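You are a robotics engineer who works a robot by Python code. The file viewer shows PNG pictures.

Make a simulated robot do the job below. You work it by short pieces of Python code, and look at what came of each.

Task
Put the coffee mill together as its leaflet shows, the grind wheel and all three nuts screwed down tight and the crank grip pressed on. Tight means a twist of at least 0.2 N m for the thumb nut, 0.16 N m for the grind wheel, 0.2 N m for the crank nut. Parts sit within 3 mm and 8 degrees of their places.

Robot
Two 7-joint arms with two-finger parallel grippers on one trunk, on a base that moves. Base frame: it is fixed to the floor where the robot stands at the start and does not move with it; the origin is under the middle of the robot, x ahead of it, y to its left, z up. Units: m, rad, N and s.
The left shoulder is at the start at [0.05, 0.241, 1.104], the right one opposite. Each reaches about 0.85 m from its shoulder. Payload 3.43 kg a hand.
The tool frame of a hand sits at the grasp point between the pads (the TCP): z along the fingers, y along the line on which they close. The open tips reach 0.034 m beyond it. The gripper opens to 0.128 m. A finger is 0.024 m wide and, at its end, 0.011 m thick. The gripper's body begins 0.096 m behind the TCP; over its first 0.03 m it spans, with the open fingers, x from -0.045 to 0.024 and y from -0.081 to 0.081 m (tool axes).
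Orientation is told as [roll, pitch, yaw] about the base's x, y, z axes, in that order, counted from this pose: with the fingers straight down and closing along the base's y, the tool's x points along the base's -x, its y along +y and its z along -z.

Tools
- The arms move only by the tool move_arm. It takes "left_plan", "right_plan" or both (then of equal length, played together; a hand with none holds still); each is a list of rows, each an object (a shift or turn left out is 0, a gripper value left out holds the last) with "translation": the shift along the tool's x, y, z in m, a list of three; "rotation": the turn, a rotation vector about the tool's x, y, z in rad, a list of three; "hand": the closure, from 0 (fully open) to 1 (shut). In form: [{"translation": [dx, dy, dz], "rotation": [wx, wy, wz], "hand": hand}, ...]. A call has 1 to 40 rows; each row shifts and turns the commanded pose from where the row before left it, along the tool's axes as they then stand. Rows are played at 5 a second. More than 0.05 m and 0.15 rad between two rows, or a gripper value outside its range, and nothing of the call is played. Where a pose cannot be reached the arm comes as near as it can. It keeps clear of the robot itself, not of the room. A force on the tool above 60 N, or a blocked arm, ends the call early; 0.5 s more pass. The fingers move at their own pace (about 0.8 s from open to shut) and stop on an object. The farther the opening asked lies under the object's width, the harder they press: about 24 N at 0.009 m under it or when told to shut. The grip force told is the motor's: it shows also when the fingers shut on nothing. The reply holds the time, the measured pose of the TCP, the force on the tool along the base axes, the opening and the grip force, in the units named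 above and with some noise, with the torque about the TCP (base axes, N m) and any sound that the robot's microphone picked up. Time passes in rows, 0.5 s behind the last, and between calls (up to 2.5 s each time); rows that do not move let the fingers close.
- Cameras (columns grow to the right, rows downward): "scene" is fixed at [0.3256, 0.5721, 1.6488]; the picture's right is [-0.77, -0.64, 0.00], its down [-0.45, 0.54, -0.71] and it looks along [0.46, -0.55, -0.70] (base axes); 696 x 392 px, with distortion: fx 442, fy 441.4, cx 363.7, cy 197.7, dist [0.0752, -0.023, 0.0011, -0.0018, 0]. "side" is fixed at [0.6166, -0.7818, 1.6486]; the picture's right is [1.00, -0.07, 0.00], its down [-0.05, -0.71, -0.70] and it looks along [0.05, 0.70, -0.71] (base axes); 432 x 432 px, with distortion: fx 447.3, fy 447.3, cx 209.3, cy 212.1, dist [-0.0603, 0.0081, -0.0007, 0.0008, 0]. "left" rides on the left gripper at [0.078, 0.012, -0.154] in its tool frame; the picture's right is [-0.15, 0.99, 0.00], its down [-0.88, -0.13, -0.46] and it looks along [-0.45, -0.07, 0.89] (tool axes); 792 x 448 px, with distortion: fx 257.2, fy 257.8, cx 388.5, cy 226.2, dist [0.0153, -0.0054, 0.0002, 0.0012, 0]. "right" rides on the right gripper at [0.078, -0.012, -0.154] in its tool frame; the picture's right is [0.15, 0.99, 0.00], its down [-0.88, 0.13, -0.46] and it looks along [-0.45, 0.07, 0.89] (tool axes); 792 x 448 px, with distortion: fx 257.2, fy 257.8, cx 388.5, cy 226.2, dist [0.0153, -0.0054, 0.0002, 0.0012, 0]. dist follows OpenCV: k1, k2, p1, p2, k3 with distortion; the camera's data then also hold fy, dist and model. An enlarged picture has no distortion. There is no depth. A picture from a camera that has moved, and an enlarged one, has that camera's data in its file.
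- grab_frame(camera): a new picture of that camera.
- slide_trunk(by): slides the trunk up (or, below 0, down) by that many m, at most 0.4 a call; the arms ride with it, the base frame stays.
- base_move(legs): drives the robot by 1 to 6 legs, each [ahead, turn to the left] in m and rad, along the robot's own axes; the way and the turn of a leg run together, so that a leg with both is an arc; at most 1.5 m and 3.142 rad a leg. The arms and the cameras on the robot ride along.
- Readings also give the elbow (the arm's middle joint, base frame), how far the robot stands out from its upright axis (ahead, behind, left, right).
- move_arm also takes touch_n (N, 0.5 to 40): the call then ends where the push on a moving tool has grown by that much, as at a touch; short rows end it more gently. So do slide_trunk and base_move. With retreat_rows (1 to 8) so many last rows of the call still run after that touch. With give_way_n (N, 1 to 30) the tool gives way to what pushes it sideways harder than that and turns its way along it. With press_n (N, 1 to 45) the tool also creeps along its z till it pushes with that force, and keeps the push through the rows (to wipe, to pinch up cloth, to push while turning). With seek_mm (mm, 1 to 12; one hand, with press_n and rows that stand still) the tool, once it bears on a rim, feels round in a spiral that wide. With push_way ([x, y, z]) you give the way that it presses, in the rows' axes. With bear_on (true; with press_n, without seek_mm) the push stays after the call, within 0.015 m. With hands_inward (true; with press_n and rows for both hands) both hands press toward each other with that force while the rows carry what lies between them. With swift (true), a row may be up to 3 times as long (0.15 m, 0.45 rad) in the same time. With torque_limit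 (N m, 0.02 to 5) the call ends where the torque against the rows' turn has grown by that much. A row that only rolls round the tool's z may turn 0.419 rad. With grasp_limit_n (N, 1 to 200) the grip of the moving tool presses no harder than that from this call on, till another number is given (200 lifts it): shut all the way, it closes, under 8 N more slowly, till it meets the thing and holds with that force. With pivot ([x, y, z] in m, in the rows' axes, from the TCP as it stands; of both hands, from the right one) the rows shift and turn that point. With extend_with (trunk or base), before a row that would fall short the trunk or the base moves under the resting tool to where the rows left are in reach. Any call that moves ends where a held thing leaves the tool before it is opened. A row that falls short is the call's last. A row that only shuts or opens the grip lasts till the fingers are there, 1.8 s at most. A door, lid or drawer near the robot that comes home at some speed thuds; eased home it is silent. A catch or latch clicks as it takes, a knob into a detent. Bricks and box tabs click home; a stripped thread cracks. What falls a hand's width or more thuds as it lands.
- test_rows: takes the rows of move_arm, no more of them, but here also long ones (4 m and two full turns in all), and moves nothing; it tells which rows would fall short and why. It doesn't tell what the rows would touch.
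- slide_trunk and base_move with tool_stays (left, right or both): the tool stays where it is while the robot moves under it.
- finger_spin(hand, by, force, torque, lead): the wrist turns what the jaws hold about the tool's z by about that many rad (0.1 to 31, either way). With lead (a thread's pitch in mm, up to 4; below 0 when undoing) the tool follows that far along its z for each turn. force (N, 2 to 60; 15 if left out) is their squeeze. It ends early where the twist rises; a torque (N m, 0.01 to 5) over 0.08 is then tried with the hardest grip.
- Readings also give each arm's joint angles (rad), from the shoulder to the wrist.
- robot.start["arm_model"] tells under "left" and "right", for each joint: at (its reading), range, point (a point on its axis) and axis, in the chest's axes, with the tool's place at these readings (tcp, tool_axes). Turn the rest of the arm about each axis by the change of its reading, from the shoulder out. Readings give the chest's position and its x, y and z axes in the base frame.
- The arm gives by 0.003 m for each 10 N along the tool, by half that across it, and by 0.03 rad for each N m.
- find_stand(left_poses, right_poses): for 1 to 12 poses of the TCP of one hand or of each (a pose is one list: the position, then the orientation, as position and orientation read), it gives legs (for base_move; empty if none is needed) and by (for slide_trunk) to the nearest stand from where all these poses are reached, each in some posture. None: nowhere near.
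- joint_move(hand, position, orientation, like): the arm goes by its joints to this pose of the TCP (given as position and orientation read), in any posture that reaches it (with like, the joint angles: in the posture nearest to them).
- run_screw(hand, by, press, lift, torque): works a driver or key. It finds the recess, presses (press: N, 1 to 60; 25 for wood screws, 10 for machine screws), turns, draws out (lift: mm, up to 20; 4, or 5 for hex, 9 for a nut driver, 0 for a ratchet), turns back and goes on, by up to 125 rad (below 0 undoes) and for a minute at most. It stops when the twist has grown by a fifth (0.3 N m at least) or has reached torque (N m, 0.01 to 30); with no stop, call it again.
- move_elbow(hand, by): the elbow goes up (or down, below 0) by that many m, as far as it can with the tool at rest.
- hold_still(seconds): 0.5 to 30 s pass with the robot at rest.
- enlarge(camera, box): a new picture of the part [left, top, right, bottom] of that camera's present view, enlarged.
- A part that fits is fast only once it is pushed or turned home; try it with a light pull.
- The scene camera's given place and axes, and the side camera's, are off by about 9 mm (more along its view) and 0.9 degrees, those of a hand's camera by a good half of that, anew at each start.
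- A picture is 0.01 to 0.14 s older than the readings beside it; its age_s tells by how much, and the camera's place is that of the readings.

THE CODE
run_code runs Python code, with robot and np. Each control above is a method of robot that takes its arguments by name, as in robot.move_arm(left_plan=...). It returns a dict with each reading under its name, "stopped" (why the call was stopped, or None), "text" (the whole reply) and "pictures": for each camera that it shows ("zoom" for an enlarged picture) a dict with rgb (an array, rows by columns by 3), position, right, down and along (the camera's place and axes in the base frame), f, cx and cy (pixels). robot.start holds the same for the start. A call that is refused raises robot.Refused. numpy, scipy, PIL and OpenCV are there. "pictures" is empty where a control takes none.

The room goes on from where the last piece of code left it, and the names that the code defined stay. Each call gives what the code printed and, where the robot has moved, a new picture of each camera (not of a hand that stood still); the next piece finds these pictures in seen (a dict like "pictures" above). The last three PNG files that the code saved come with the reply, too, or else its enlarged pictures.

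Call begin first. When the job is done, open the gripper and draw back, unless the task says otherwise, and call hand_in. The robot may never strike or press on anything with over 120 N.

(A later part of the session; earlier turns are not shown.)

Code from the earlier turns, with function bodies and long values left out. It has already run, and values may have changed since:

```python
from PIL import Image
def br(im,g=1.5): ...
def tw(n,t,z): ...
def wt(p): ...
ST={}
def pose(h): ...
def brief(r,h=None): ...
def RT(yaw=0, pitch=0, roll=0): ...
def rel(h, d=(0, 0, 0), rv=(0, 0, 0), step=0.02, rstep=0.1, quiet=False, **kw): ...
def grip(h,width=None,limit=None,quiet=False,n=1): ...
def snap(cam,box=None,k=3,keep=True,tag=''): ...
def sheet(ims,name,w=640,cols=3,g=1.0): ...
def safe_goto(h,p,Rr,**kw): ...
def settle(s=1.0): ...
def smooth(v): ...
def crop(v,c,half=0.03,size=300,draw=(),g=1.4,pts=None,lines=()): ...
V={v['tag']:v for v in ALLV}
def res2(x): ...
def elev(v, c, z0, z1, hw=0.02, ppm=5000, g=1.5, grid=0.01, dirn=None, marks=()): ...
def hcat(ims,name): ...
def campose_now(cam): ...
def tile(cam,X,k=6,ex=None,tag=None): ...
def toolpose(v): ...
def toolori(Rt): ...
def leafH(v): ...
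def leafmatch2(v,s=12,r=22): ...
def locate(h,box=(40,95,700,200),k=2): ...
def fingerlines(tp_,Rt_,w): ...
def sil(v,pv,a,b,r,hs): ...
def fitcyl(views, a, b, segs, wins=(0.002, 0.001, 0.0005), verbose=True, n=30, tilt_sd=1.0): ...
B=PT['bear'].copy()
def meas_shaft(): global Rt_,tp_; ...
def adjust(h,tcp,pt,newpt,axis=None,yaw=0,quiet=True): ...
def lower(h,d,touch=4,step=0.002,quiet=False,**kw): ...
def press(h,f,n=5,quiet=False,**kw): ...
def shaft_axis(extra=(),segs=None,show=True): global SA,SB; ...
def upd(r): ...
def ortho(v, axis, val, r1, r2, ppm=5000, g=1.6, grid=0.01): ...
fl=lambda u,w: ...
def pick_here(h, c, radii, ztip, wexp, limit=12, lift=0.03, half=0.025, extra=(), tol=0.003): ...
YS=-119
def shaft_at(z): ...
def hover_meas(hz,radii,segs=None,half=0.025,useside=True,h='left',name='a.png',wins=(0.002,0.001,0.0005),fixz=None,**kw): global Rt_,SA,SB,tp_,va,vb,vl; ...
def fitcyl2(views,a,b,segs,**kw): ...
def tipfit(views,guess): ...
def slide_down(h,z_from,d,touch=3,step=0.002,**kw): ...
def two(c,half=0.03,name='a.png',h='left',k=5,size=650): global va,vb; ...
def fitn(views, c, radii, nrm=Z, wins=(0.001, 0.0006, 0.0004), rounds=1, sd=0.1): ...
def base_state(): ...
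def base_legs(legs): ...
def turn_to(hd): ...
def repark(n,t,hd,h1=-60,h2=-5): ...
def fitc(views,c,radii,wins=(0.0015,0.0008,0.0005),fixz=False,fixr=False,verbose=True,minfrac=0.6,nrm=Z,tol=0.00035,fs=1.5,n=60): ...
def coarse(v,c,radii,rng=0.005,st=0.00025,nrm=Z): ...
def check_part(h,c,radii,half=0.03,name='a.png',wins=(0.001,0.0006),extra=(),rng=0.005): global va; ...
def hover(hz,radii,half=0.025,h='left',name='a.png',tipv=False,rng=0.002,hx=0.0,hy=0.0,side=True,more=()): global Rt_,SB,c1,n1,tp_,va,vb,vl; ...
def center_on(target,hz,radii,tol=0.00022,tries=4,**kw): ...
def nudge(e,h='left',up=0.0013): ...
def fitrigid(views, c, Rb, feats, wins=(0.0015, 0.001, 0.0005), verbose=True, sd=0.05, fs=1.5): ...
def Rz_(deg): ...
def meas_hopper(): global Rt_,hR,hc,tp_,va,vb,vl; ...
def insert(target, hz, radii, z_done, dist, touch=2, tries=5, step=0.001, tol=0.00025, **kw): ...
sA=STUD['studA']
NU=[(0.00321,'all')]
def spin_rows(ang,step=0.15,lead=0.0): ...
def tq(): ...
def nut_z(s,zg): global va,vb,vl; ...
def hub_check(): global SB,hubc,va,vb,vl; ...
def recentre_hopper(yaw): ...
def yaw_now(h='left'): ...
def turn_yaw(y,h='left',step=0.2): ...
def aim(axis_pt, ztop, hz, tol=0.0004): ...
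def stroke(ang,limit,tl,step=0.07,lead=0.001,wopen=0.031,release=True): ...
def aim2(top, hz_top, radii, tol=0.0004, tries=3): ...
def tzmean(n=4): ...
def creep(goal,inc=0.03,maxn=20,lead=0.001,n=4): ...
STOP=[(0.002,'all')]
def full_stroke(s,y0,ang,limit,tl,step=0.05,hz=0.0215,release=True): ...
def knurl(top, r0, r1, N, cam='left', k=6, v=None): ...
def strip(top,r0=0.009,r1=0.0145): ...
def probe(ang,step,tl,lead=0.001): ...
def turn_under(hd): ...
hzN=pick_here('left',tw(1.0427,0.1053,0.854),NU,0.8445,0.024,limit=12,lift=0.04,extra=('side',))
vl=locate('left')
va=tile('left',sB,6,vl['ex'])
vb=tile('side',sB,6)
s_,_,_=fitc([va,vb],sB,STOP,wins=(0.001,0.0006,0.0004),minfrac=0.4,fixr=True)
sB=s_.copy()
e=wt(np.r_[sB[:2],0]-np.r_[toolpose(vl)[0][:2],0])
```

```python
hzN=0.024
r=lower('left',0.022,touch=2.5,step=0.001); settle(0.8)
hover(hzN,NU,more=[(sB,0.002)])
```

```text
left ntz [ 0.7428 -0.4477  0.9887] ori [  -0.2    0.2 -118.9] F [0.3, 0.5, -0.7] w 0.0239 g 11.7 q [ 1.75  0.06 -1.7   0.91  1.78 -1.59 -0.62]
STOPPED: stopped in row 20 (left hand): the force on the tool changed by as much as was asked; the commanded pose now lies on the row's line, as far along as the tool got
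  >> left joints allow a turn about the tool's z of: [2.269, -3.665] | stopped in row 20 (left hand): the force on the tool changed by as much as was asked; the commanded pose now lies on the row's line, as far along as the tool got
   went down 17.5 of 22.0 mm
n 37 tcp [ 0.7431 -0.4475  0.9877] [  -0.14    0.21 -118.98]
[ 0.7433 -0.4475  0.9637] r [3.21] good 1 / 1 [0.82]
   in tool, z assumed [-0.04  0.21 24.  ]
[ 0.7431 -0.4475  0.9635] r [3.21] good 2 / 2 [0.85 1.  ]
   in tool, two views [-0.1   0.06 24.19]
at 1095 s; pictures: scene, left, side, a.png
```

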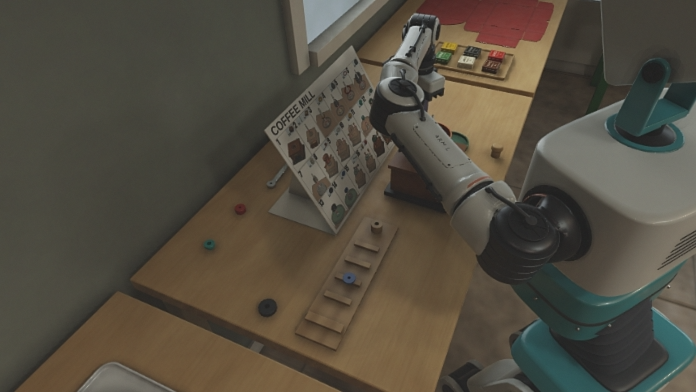

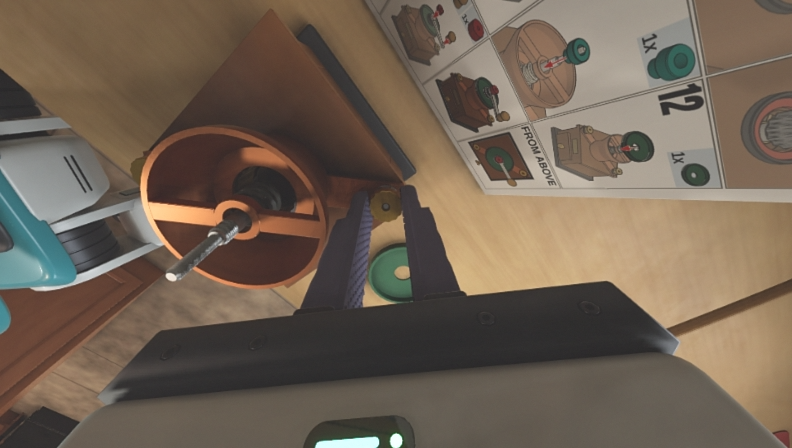

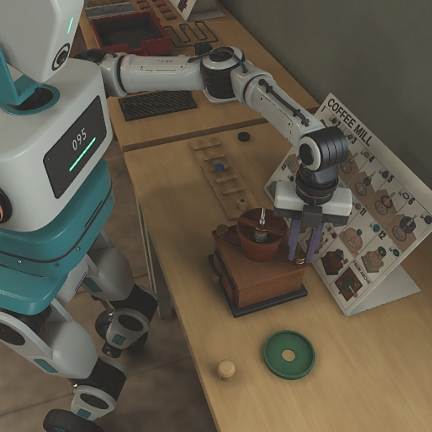

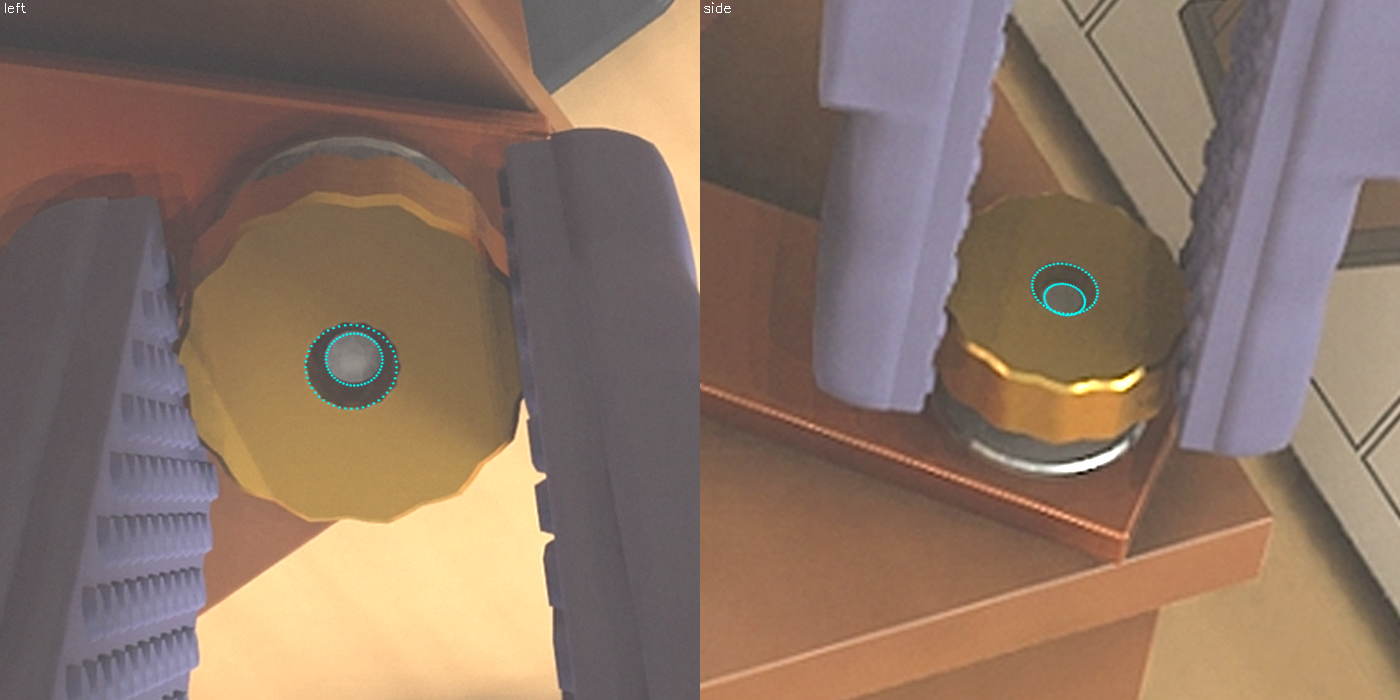

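```python
for y in (-80,-45,-8):
    turn_yaw(y,step=0.1); settle(0.5); print(yaw_now(),ST['left_mean force'],ST['left_torque'],wt(pose('left')[0]))
r=upd(robot.move_arm(left_plan=[{}]*3+spin_rows(np.radians(75),0.08,0.0),press_n=3,torque_limit=0.12)); brief(r,'left'); print(r['left_torque']); settle(0.5); print(ST['left_mean force'])
print([l for l in r['text'].split('\n') if not l.startswith(('clock','left','right','trunk','robot x','stands','chest'))])
hover(hzN,NU,side=False,more=[(sB,0.002)])
```

```text
-79.97963929075685 [-0.44, -0.19, -0.69] [0.0, 0.02, -0.01] [ 0.7429 -0.4474  0.9888]
-44.971918008263565 [-0.25, -0.12, -0.09] [-0.01, 0.01, -0.01] [ 0.743  -0.448   0.9887]
-8.302619119890874 [-0.74, -1.47, -0.03] [-0.03, 0.01, -0.1] [ 0.7431 -0.4476  0.9887]
left ntz [ 0.7429 -0.4478  0.9885] ori [  0.   -0.1 -82.9] F [-0.1, -1.3, 3.3] w 0.025 g 11.2 q [ 1.72  0.07 -1.65  0.92  1.73 -1.61  0.02]
  >> left joints allow a turn about the tool's z of: [2.967, -2.967]
[-0.02, 0.01, 0.02]
[0.27, -1.08, 3.11]
[]
n 65 tcp [ 0.743  -0.4477  0.9875] [  0.05  -0.05 -82.94]
[ 0.7432 -0.4475  0.9635] r [3.21] good 1 / 1 [0.77]
   in tool, z assumed [ 0.19  0.21 24.  ]
at 1107 s; pictures: scene, left, side, a.png
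```

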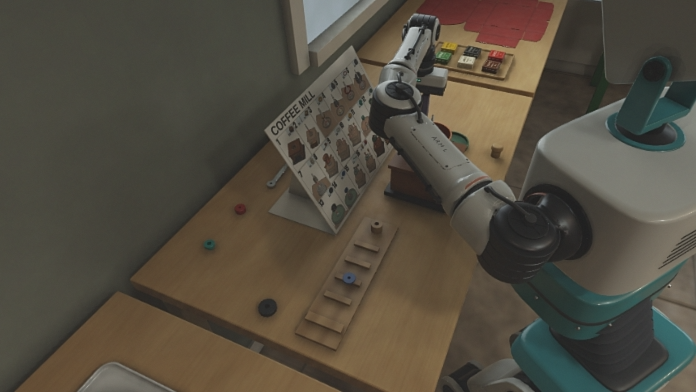

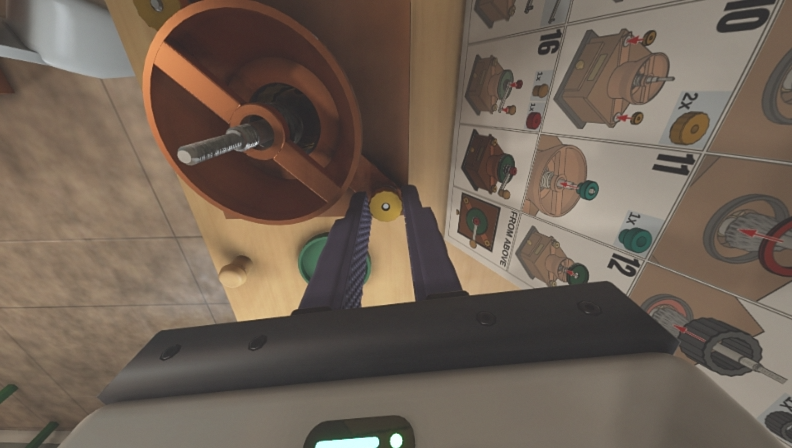

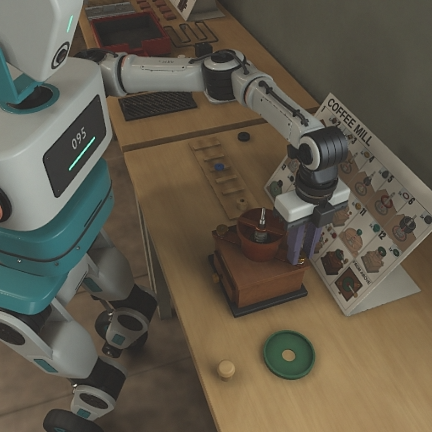

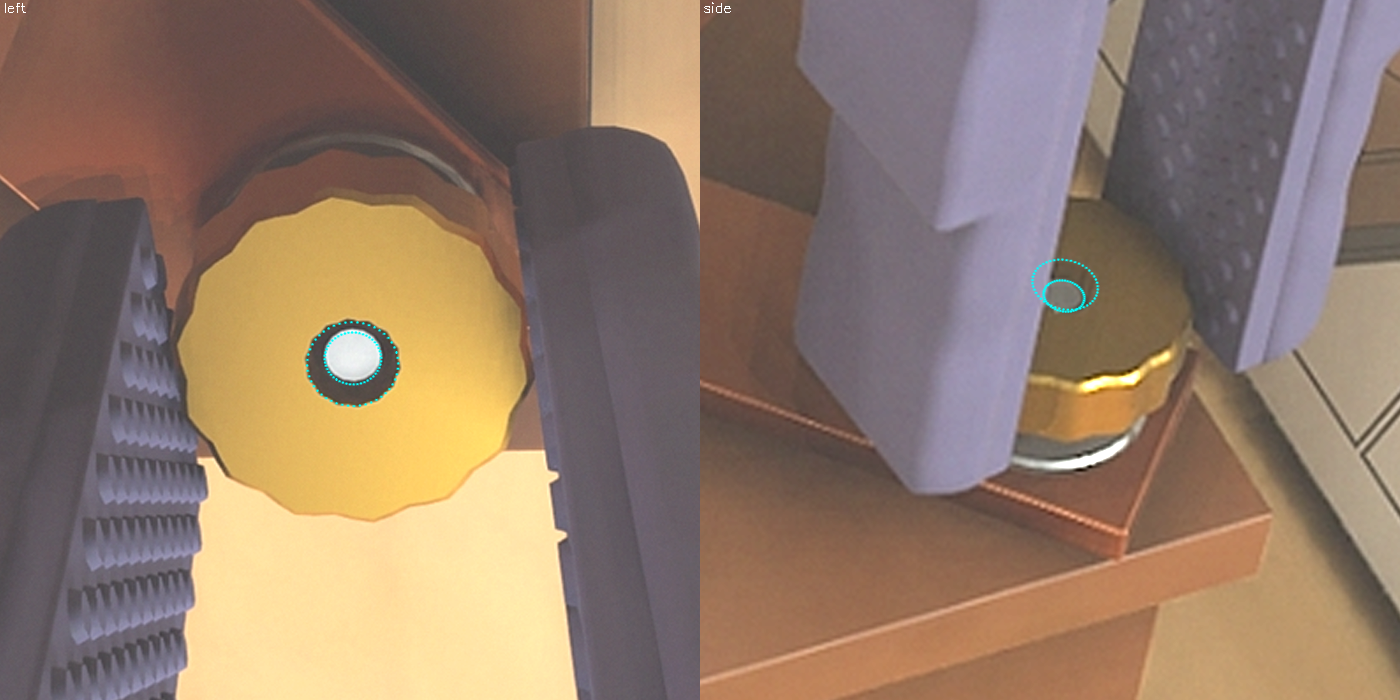

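```python
grip('left',0.031,n=1,quiet=True)
totB=75
for i in range(7):
    r,did=full_stroke(sB,-7,76,14,0.10,step=0.07,hz=0.022); totB+=did
    if r['stopped']: break
print(totB)
c=nut_z(sB,0.9635-totB/360*0.001)
```

```text
aim [-0.3  -0.11  0.49]
turned 75.7 tz 0.01 [-0.04, 0.01] F [-0.09, -0.06, 0.22] w 0.0238 g 13.5 |  []
aim [0.04 0.17 0.19]
turned 75.9 tz 0.04 [0.0, -0.03] F [-0.14, 0.4, -0.12] w 0.0246 g 13.1 |  []
aim [0.11 0.34 0.26]
turned 75.9 tz 0.01 [-0.04, -0.05] F [0.06, 0.67, 0.04] w 0.0254 g 12.8 |  []
aim [ 0.03  0.06 -0.91]
turned 76.1 tz 0.04 [0.0, 0.03] F [2.27, -1.98, 1.11] w 0.0235 g 14.4 |  []
aim [ 0.06  0.47 -0.34]
turned 75.7 tz 0.0 [-0.06, -0.03] F [-0.06, -0.31, 0.0] w 0.0249 g 13.3 |  []
aim [-0.47 -0.12  0.21]
turned 76.0 tz -0.02 [-0.01, -0.05] F [-0.11, 0.25, 0.21] w 0.025 g 13.5 |  []
aim [-0.15  0.    1.09]
turned 75.9 tz 0.02 [0.0, -0.05] F [0.38, 0.15, -0.18] w 0.0234 g 12.7 |  []
606.2464676452994
[ 0.742  -0.4471  0.9613] r [3.21] good 0 / 2 [0.37 0.6 ]
tool [ 0.7431 -0.4478  0.9824] [  0.     0.2  -82.66]
at 1188 s; pictures: scene, left, side, a.png
```

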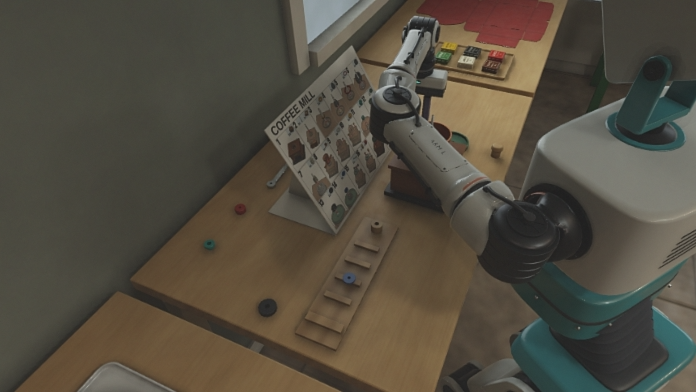

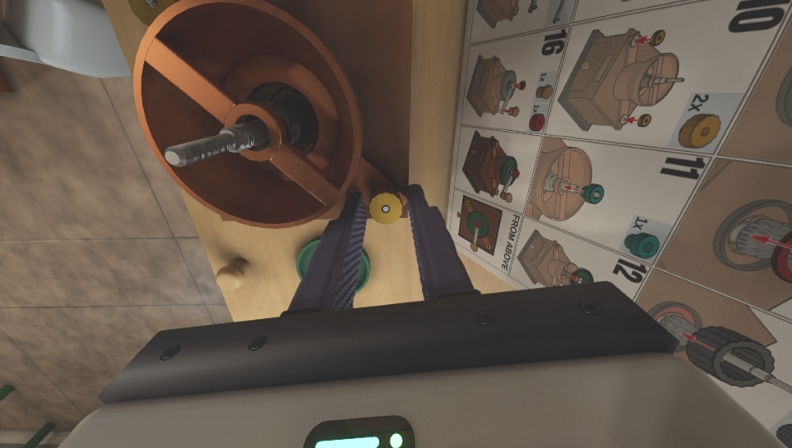

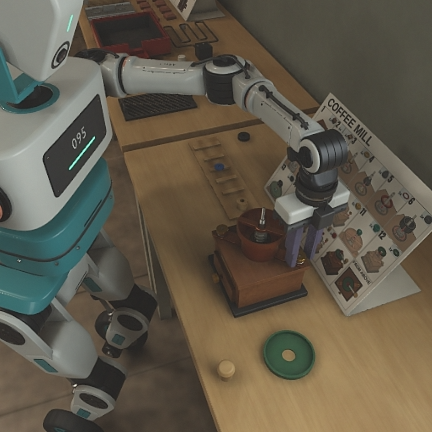

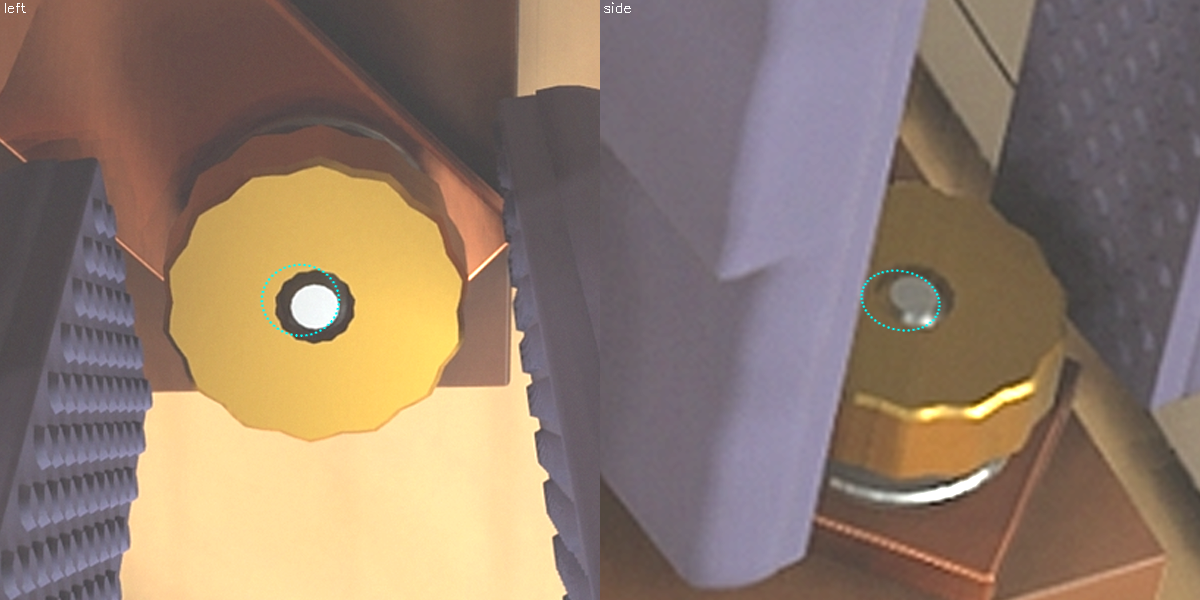

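```python
for i in range(8):
    r,did=full_stroke(sB,-7,76,14,0.10,step=0.07,hz=0.022); totB+=did
    if r['stopped']: break
print(totB); two(sB,0.025,k=6)
```

```text
aim [-1.21  0.56  1.95]
turned 75.6 tz 0.06 [-0.03, -0.04] F [0.14, 0.1, 0.02] w 0.0249 g 13.7 |  []
aim [-0.26 -0.58 -0.35]
turned 75.6 tz 0.03 [-0.02, 0.02] F [-1.72, 1.69, 0.06] w 0.0251 g 13.9 |  []
aim [ 0.78 -0.03 -0.98]
turned 75.8 tz 0.01 [0.02, 0.01] F [-2.25, 1.73, -0.02] w 0.0237 g 13.4 |  []
aim [ 0.37 -0.1   0.8 ]
turned 76.0 tz 0.04 [-0.02, -0.06] F [0.47, 0.1, -0.51] w 0.025 g 13.3 |  []
aim [ 0.15 -0.31  0.46]
turned 76.0 tz 0.02 [-0.02, -0.03] F [-0.06, -0.05, 0.01] w 0.0249 g 12.8 |  []
aim [-1.07  0.14  0.15]
turned 56.4 tz -0.03 [-0.05, -0.05] F [-0.02, -0.34, 0.46] w 0.0235 g 12.9 | stopped in row 15 (left hand): the torque grew by the amount asked; the commanded pose is  []
1041.6943919447249
at 1268 s; pictures: scene, left, side, a.png
```

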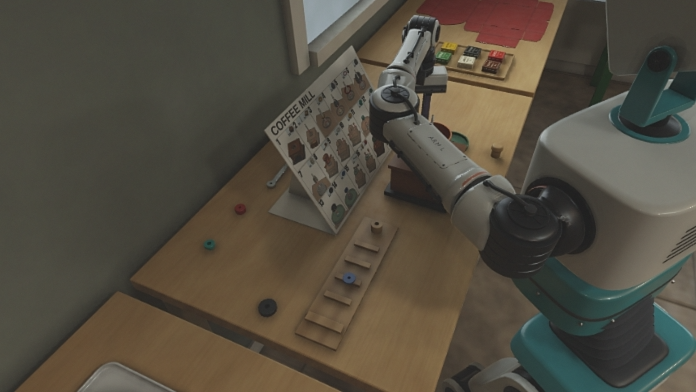

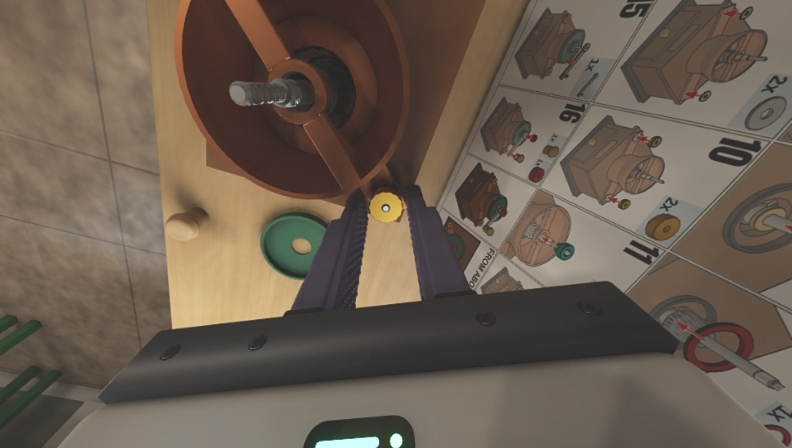

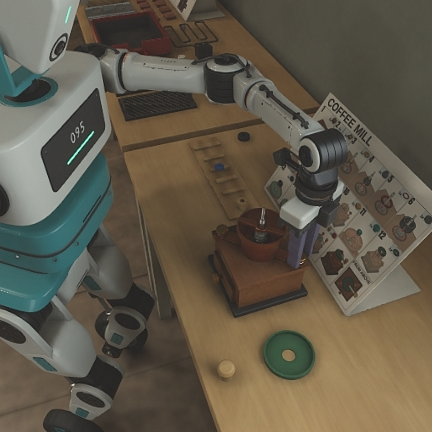

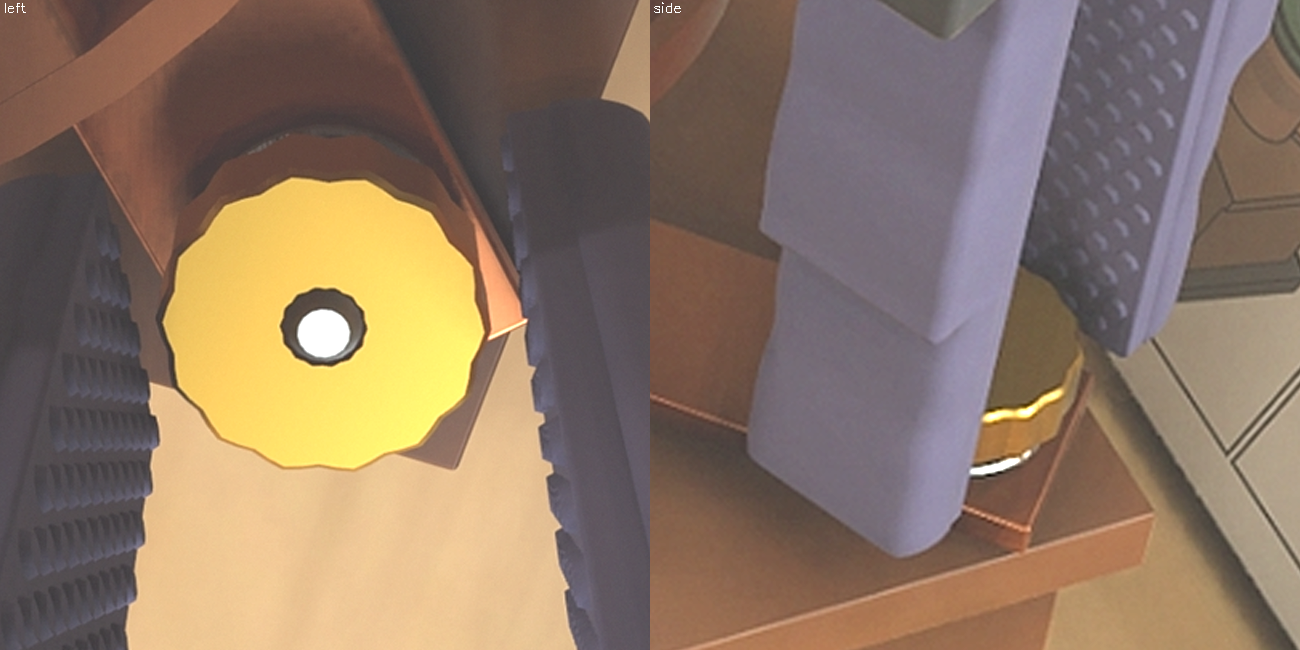

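```python
def curve(s,y0,y1,tl,inc=0.09,step=0.03,hz=0.022,aimf=None,lead=0.001,stopat=None):
    turn_yaw(y0); settle(0.5); e=aimf() if aimf else aim2(s,hz,STOP); b=tzmean(3); print('aim',e,'bias %.3f'%b)
    grip('left',None,limit=60,n=2,quiet=True); out=[]; stop=False
    while yaw_now()-np.degrees(inc)>y1:
        t0=ST['left_torque'][2]
        r=upd(robot.move_arm(left_plan=spin_rows(inc,step,lead),torque_limit=tl)); t1=r['left_torque'][2]
        snd=[l for l in r['text'].split('\n') if not l.startswith(('clock','left','right','trunk','robot x','stands','chest'))]
        out.append((round(y0-yaw_now()),round(t1-b,2)))
        if r['stopped'] or snd: print([x[:100] for x in snd]); stop=True; break
        if stopat and len(out)>1 and min(out[-1][1],out[-2][1])>=stopat: stop=True; break
        settle(0.5); settle(0.5)
    print(out,'F',ST['left_contact_force'],'w',ST['left_width'],'g',ST['left_finger_force']); return stop
stop=curve(sB,-7,-83,0.28,stopat=0.3)
```

```text
aim [-0.01 -0.05  0.28] bias -0.020
[(5, 0.02), (10, 0.13), (15, 0.1), (20, 0.13), (25, 0.14), (31, 0.15), (36, 0.13), (41, 0.12), (46, 0.17), (51, 0.18), (56, 0.22), (62, 0.24), (67, 0.25), (72, 0.22)] F [-0.5, 0.0, -0.1] w 0.0235 g 24.4
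at 1300 s; pictures: scene, left, side, 1984_zoom.png
```

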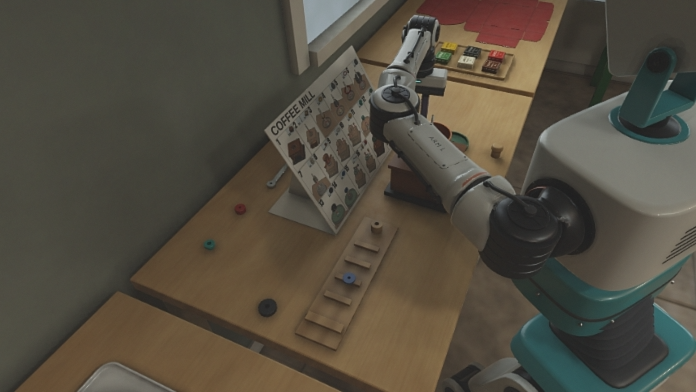

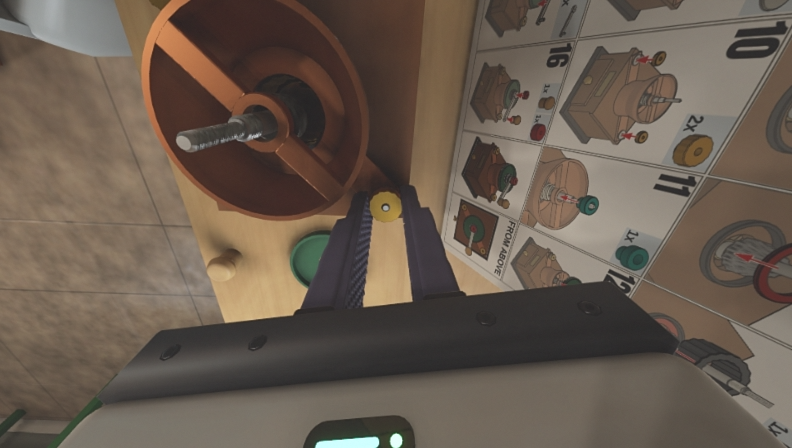

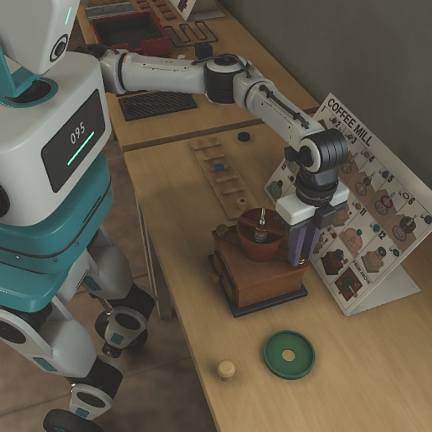

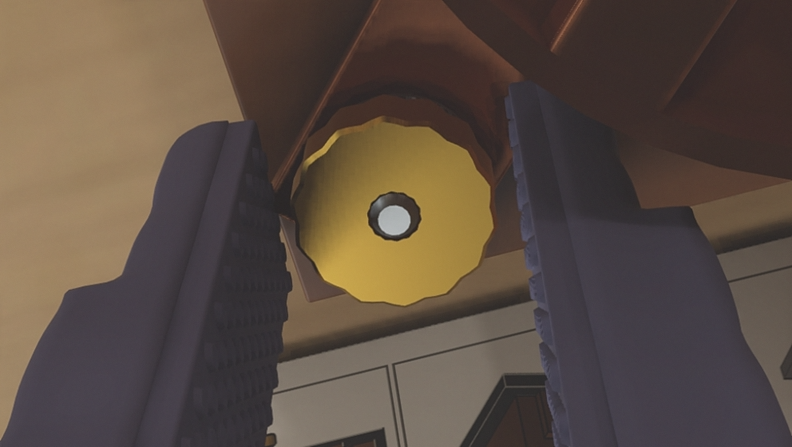

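```python
grip('left',0.031,n=1,quiet=True)
stop=curve(sB,-10,-83,0.36,stopat=0.31)
```

```text
aim [-0.24  0.19  0.97] bias -0.013
[(5, 0.13), (10, 0.1), (16, 0.06), (21, -0.03), (25, 0.23), (31, 0.27), (36, 0.28), (41, 0.19), (46, 0.22), (51, 0.33), (56, 0.32)] F [-0.8, 0.1, 0.0] w 0.0232 g 24.1
at 1330 s; pictures: scene, left, side, 2035_zoom.png, 2038_zoom.png
```

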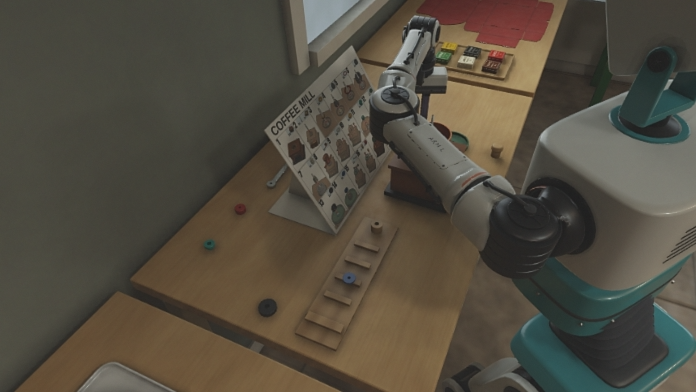

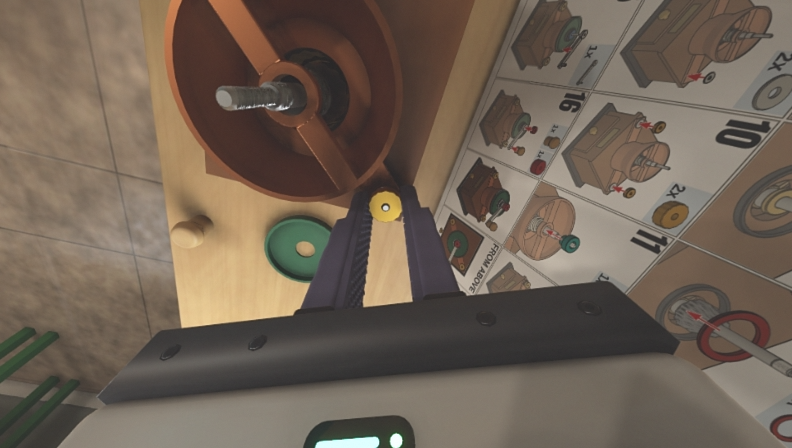

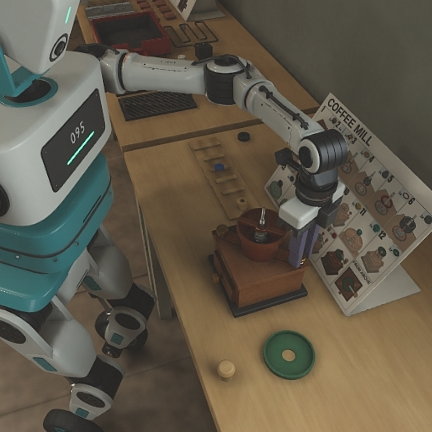

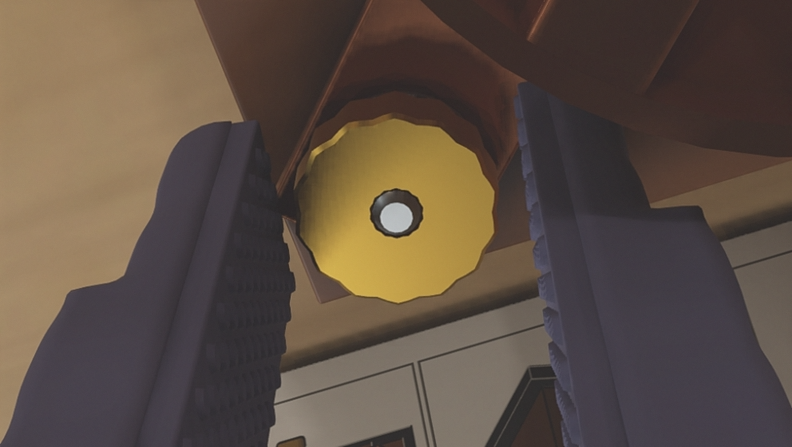

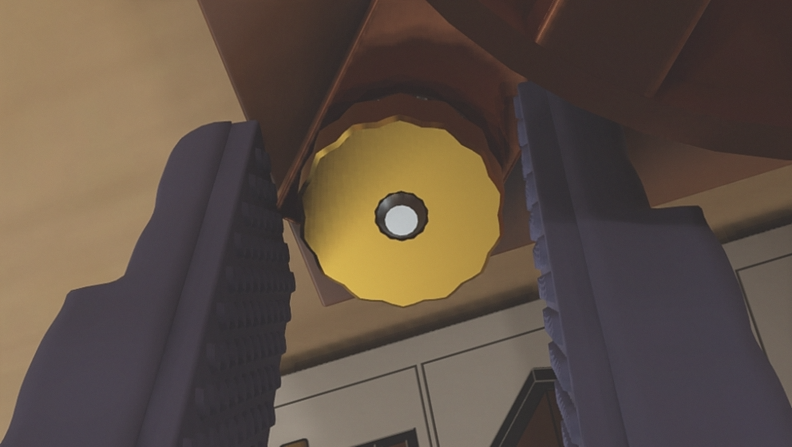

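```python
strips=[strip(sB)]
probe(0.05,0.01,0.36); strips.append(strip(sB))
Image.fromarray(np.vstack(strips)).save('a.png')
grip('left',0.031,n=1,quiet=True); brief(ST,'left')
```

```text
step 0.01 t0 0.093 yaw -66.8 -> -69.4 t 0.24 then [0.17, 0.1] F [-0.2, 0.02, -0.04] []
left ntz [ 0.7427 -0.4482  0.983 ] ori [  0.1   0.1 -69.8] F [-0.26, -0.05, 0.13] w 0.031 g 0.1 q [ 1.63  0.07 -1.54  0.92  1.6  -1.64  0.26]
  >> left joints allow a turn about the tool's z of: [3.142, -2.793]
at 1335 s; pictures: scene, left, side, a.png
```

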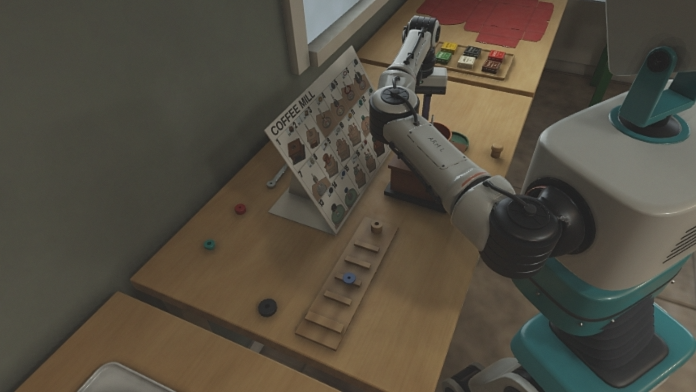

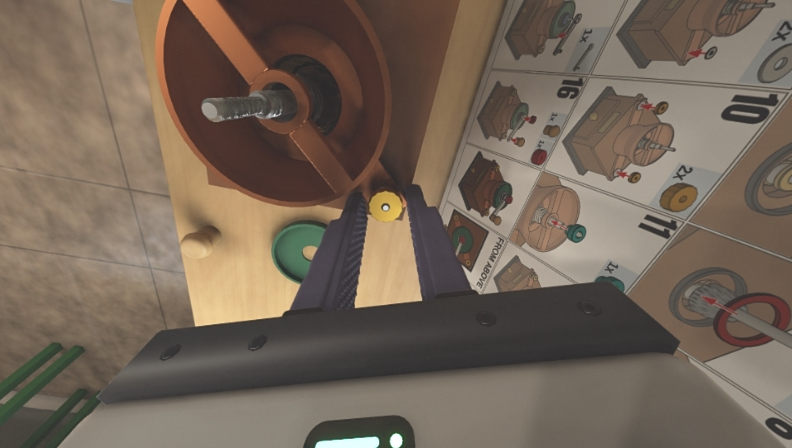

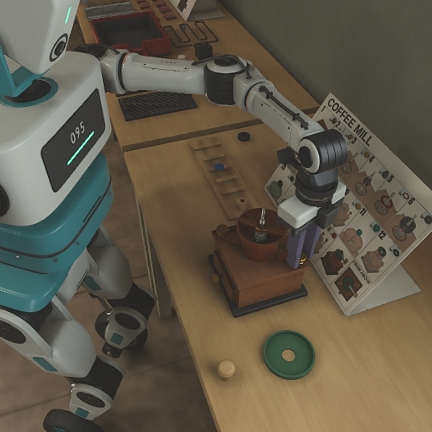

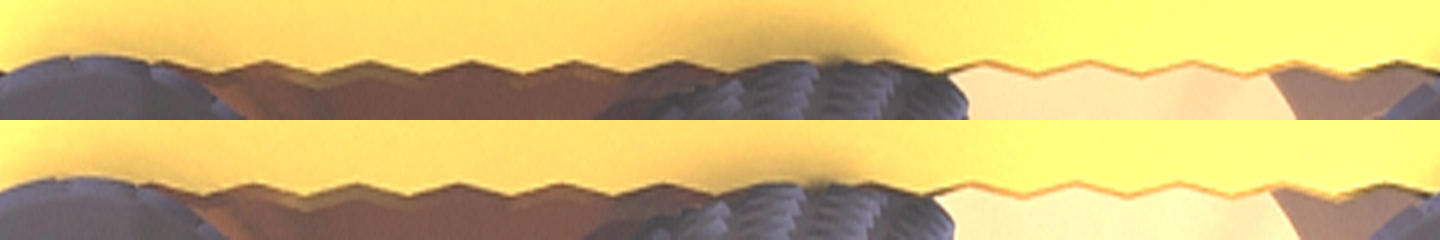

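```python
turn_yaw(-45); rel('left',(0,0,0.135),step=0.015,quiet=True)
safe_goto('left',np.r_[sA[:2],1.115],RT(-45),quiet=True); settle(0.8)
e,n_=aim(sA,1.115-0.15,0.15) if False else (None,None)
vl=locate('left'); e=wt(np.r_[sA[:2],0]-np.r_[toolpose(vl)[0][:2],0]); print(vl['n'],e)
rel('left',(e[0],e[1],-0.06),quiet=True)
lower('left',pose('left')[0][2]-1.003,touch=3,step=0.005,quiet=True); settle(0.8)
print(aim2(sA,0.040,STOP))
lower('left',0.0175,touch=3,step=0.003,quiet=True); settle(0.6)
stop=curve(sA,-10,-83,0.36,stopat=0.31)
```

```text
132 [-0.0006  0.0012  0.    ]
   went down 49.0 of 50.9 mm
[ 0.07  0.27 -0.71]
   went down 17.4 of 17.5 mm
aim [-0.04 -0.26 -0.35] bias -0.010
[(4, 0.28), (10, 0.24), (14, 0.28), (20, 0.27), (25, 0.29), (30, 0.25), (35, 0.21), (41, 0.22), (46, 0.13), (51, 0.13), (56, -0.02), (62, -0.1), (66, 0.28), (71, 0.3)] F [-0.3, -0.1, 0.2] w 0.0232 g 23.9
at 1385 s; pictures: scene, left, side, 2099_zoom.png, 2104_zoom.png, 2107_zoom.png
```

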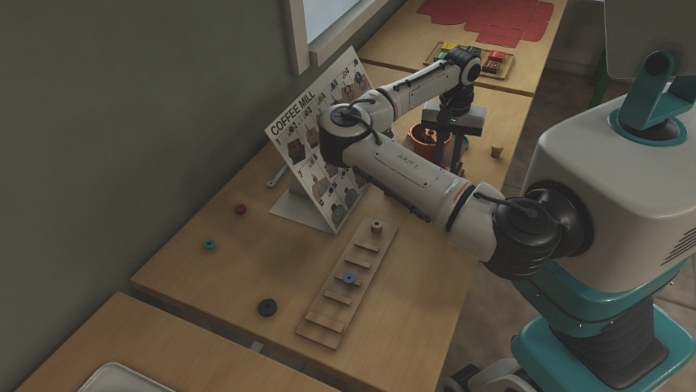

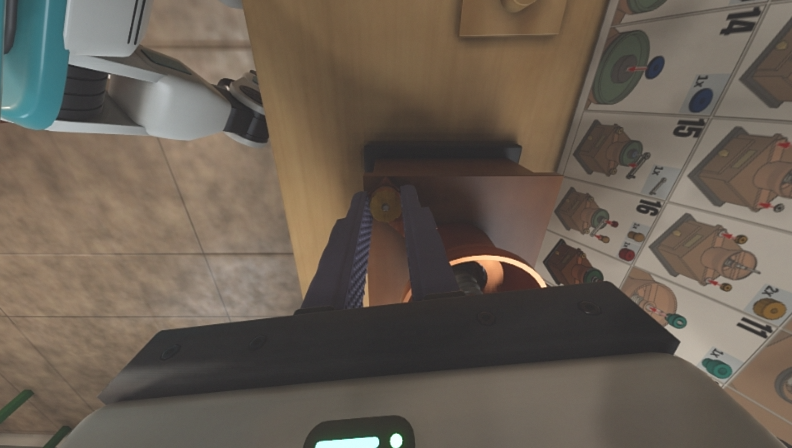

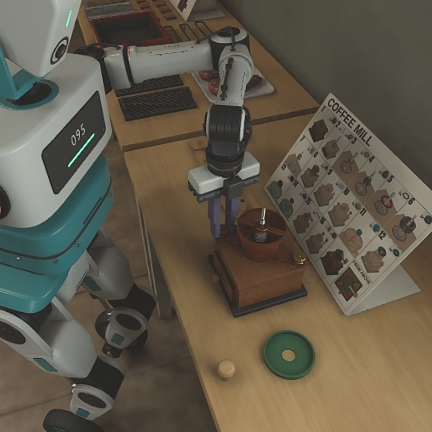

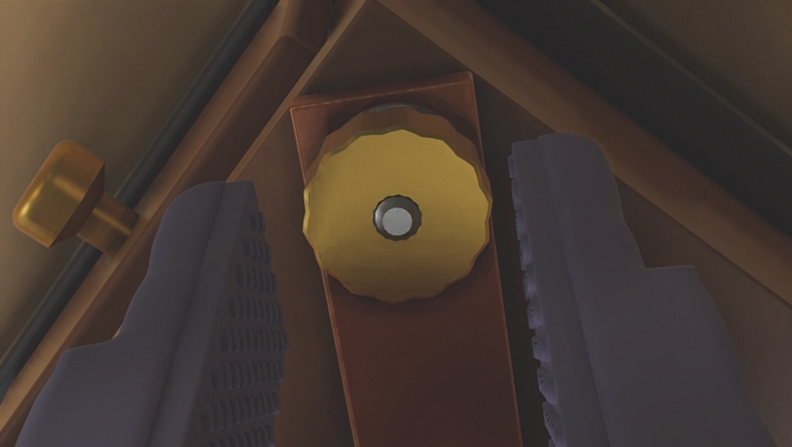

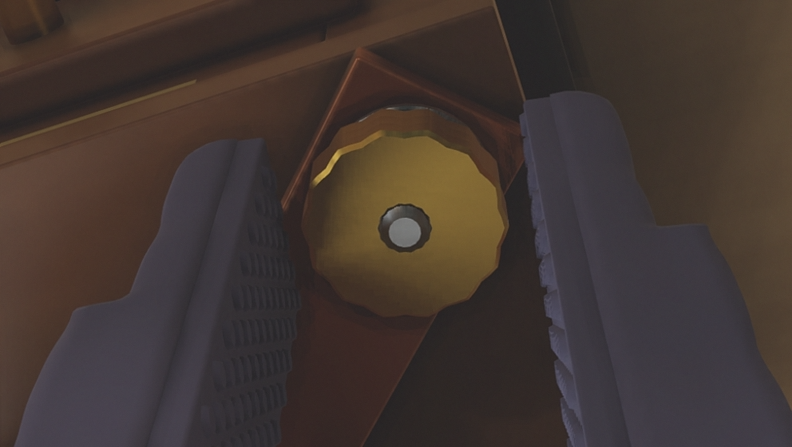

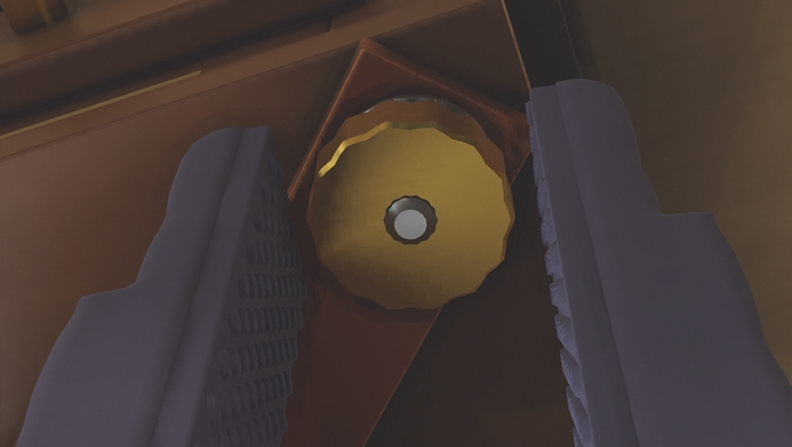

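```python
grip('left',0.031,n=1,quiet=True); turn_yaw(-45)
rel('left',(0,0,0.125),step=0.015,quiet=True)
safe_goto('left',np.r_[B[:2],1.11],RT(YS),hand=0.4); settle(0.9)
hub_check()
vS=tile('side',np.r_[B[:2],0.96],3)
nA,_,_=fitc([tile('left',sA,6,vl['ex'])],sA,STOP,wins=(0.001,0.0006,0.0004),minfrac=0.4,fixr=True,fixz=True)
sheet([crop(vS,np.r_[B[:2],0.96],0.11,900,g=1.6)],'b.png',w=900)
```

```text
left ntz [ 0.6828 -0.3863  1.1106] ori [   0.2    0.  -119.1] F [0.0, -0.8, 0.6] w 0.0772 g 0.0 q [ 1.9   0.24 -1.49  1.31  1.84 -1.8  -0.35]
  >> left joints allow a turn about the tool's z of: [2.618, -3.84]
[ 0.6832 -0.3877  1.0085] r [ 8.12 46.95] good 4 / 4 [0.94 0.94 1.   0.91]
[ 0.6829 -0.3879  1.059 ] r [1.95] good 2 / 2 [0.43 0.87]
tip shift [-0.2565 -0.3339  0.2449] hub off axis [ 0.059  -0.2114  0.    ]
[ 0.6234 -0.3275  0.9621] r [2.] good 1 / 1 [0.88]
at 1394 s; pictures: scene, left, side, a.png, b.png
```

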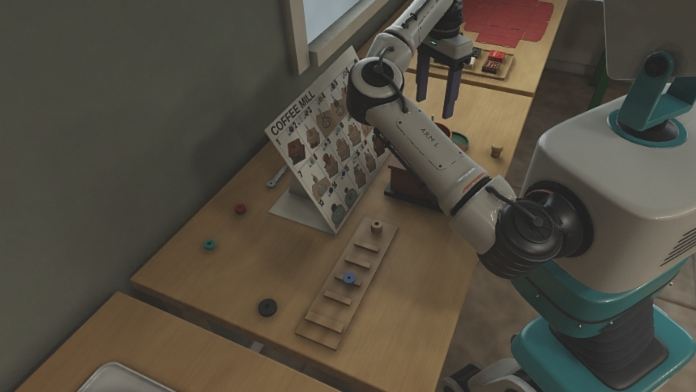

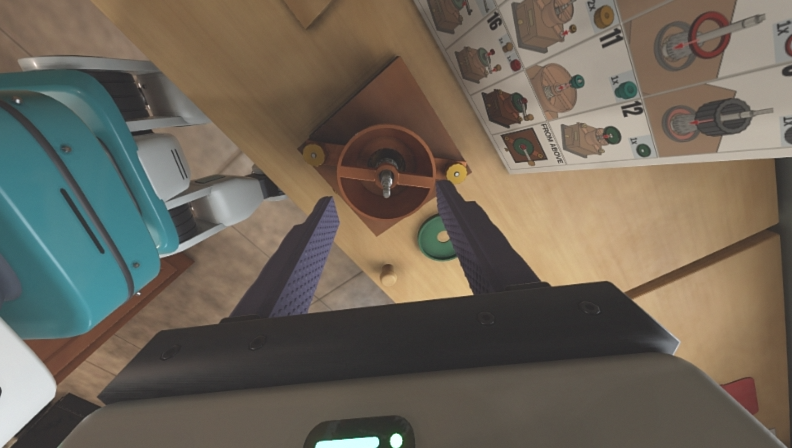

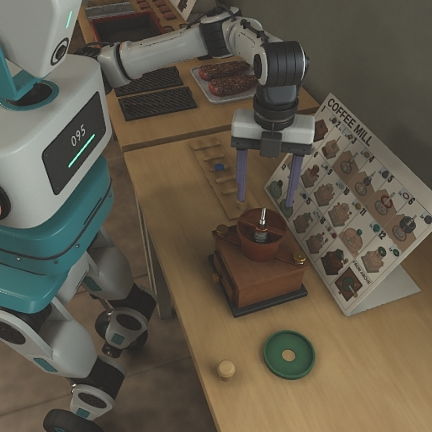

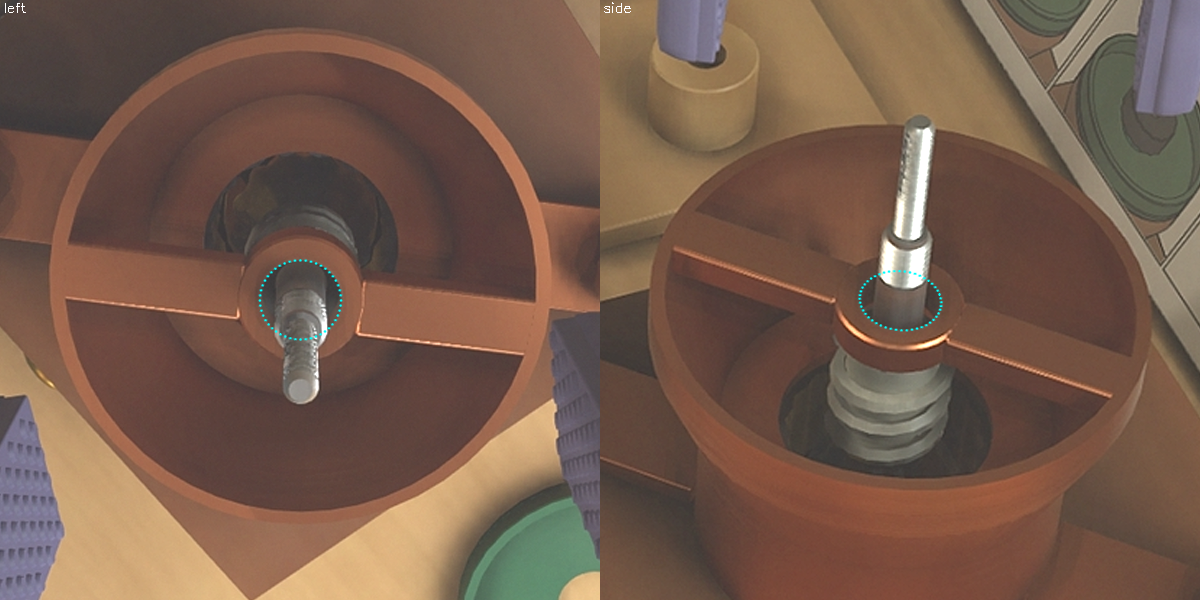

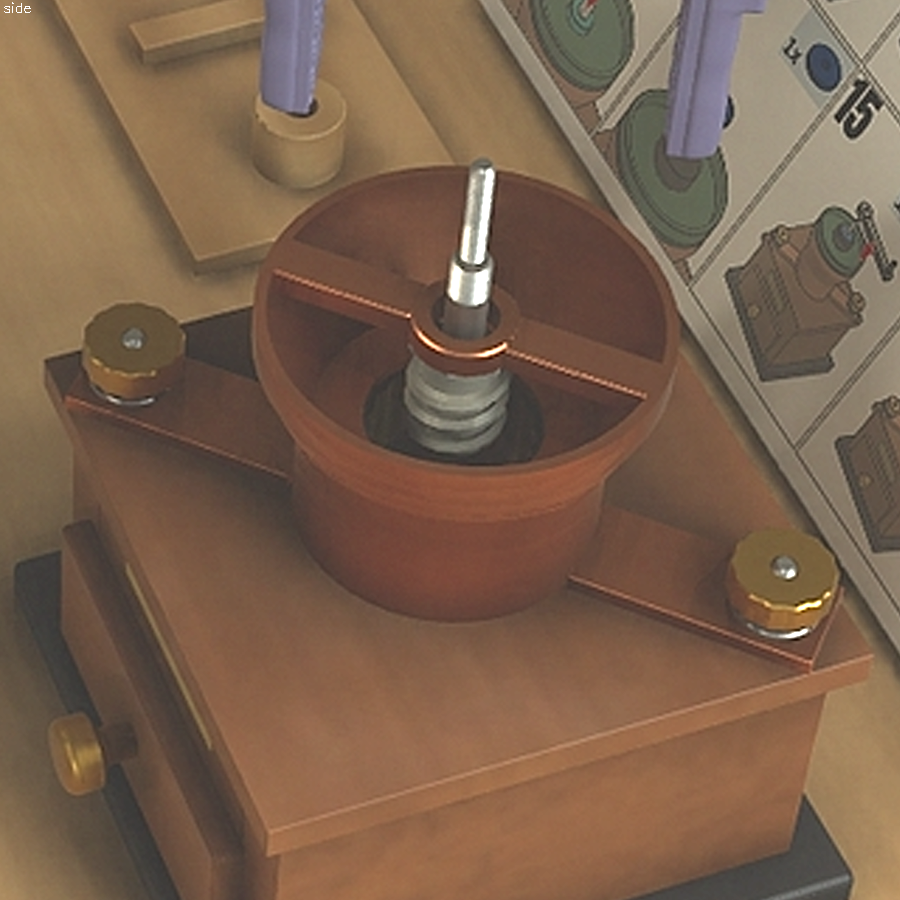

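```python
print(list(V.keys()))
m=snap('left',box=[420,0,700,180],k=6,keep=False)
im=np.rot90(br(m['rgb'],1.5),1)
Image.fromarray(np.ascontiguousarray(im)).save('a.png'); print(im.shape)
```

```text
['L', 'S1', 'S2', 'S3', 'r0', 'l0', 'r1', 'r2', 'r3', 'r4', 'r5', 'l1', 'l2', 'l3', 'l4', 'l5', 'l6', 'l7', 'l8', 'l9', 'l10', 'l11', 'm0', 'm1', 'm2', 'm3', 'm4', 'm5', 'm6', 'm7', 'm8', 'm9', 'n2a', 'n2b']
(2136, 1206, 3)
at 1394 s; pictures: none, as the robot has not moved
```

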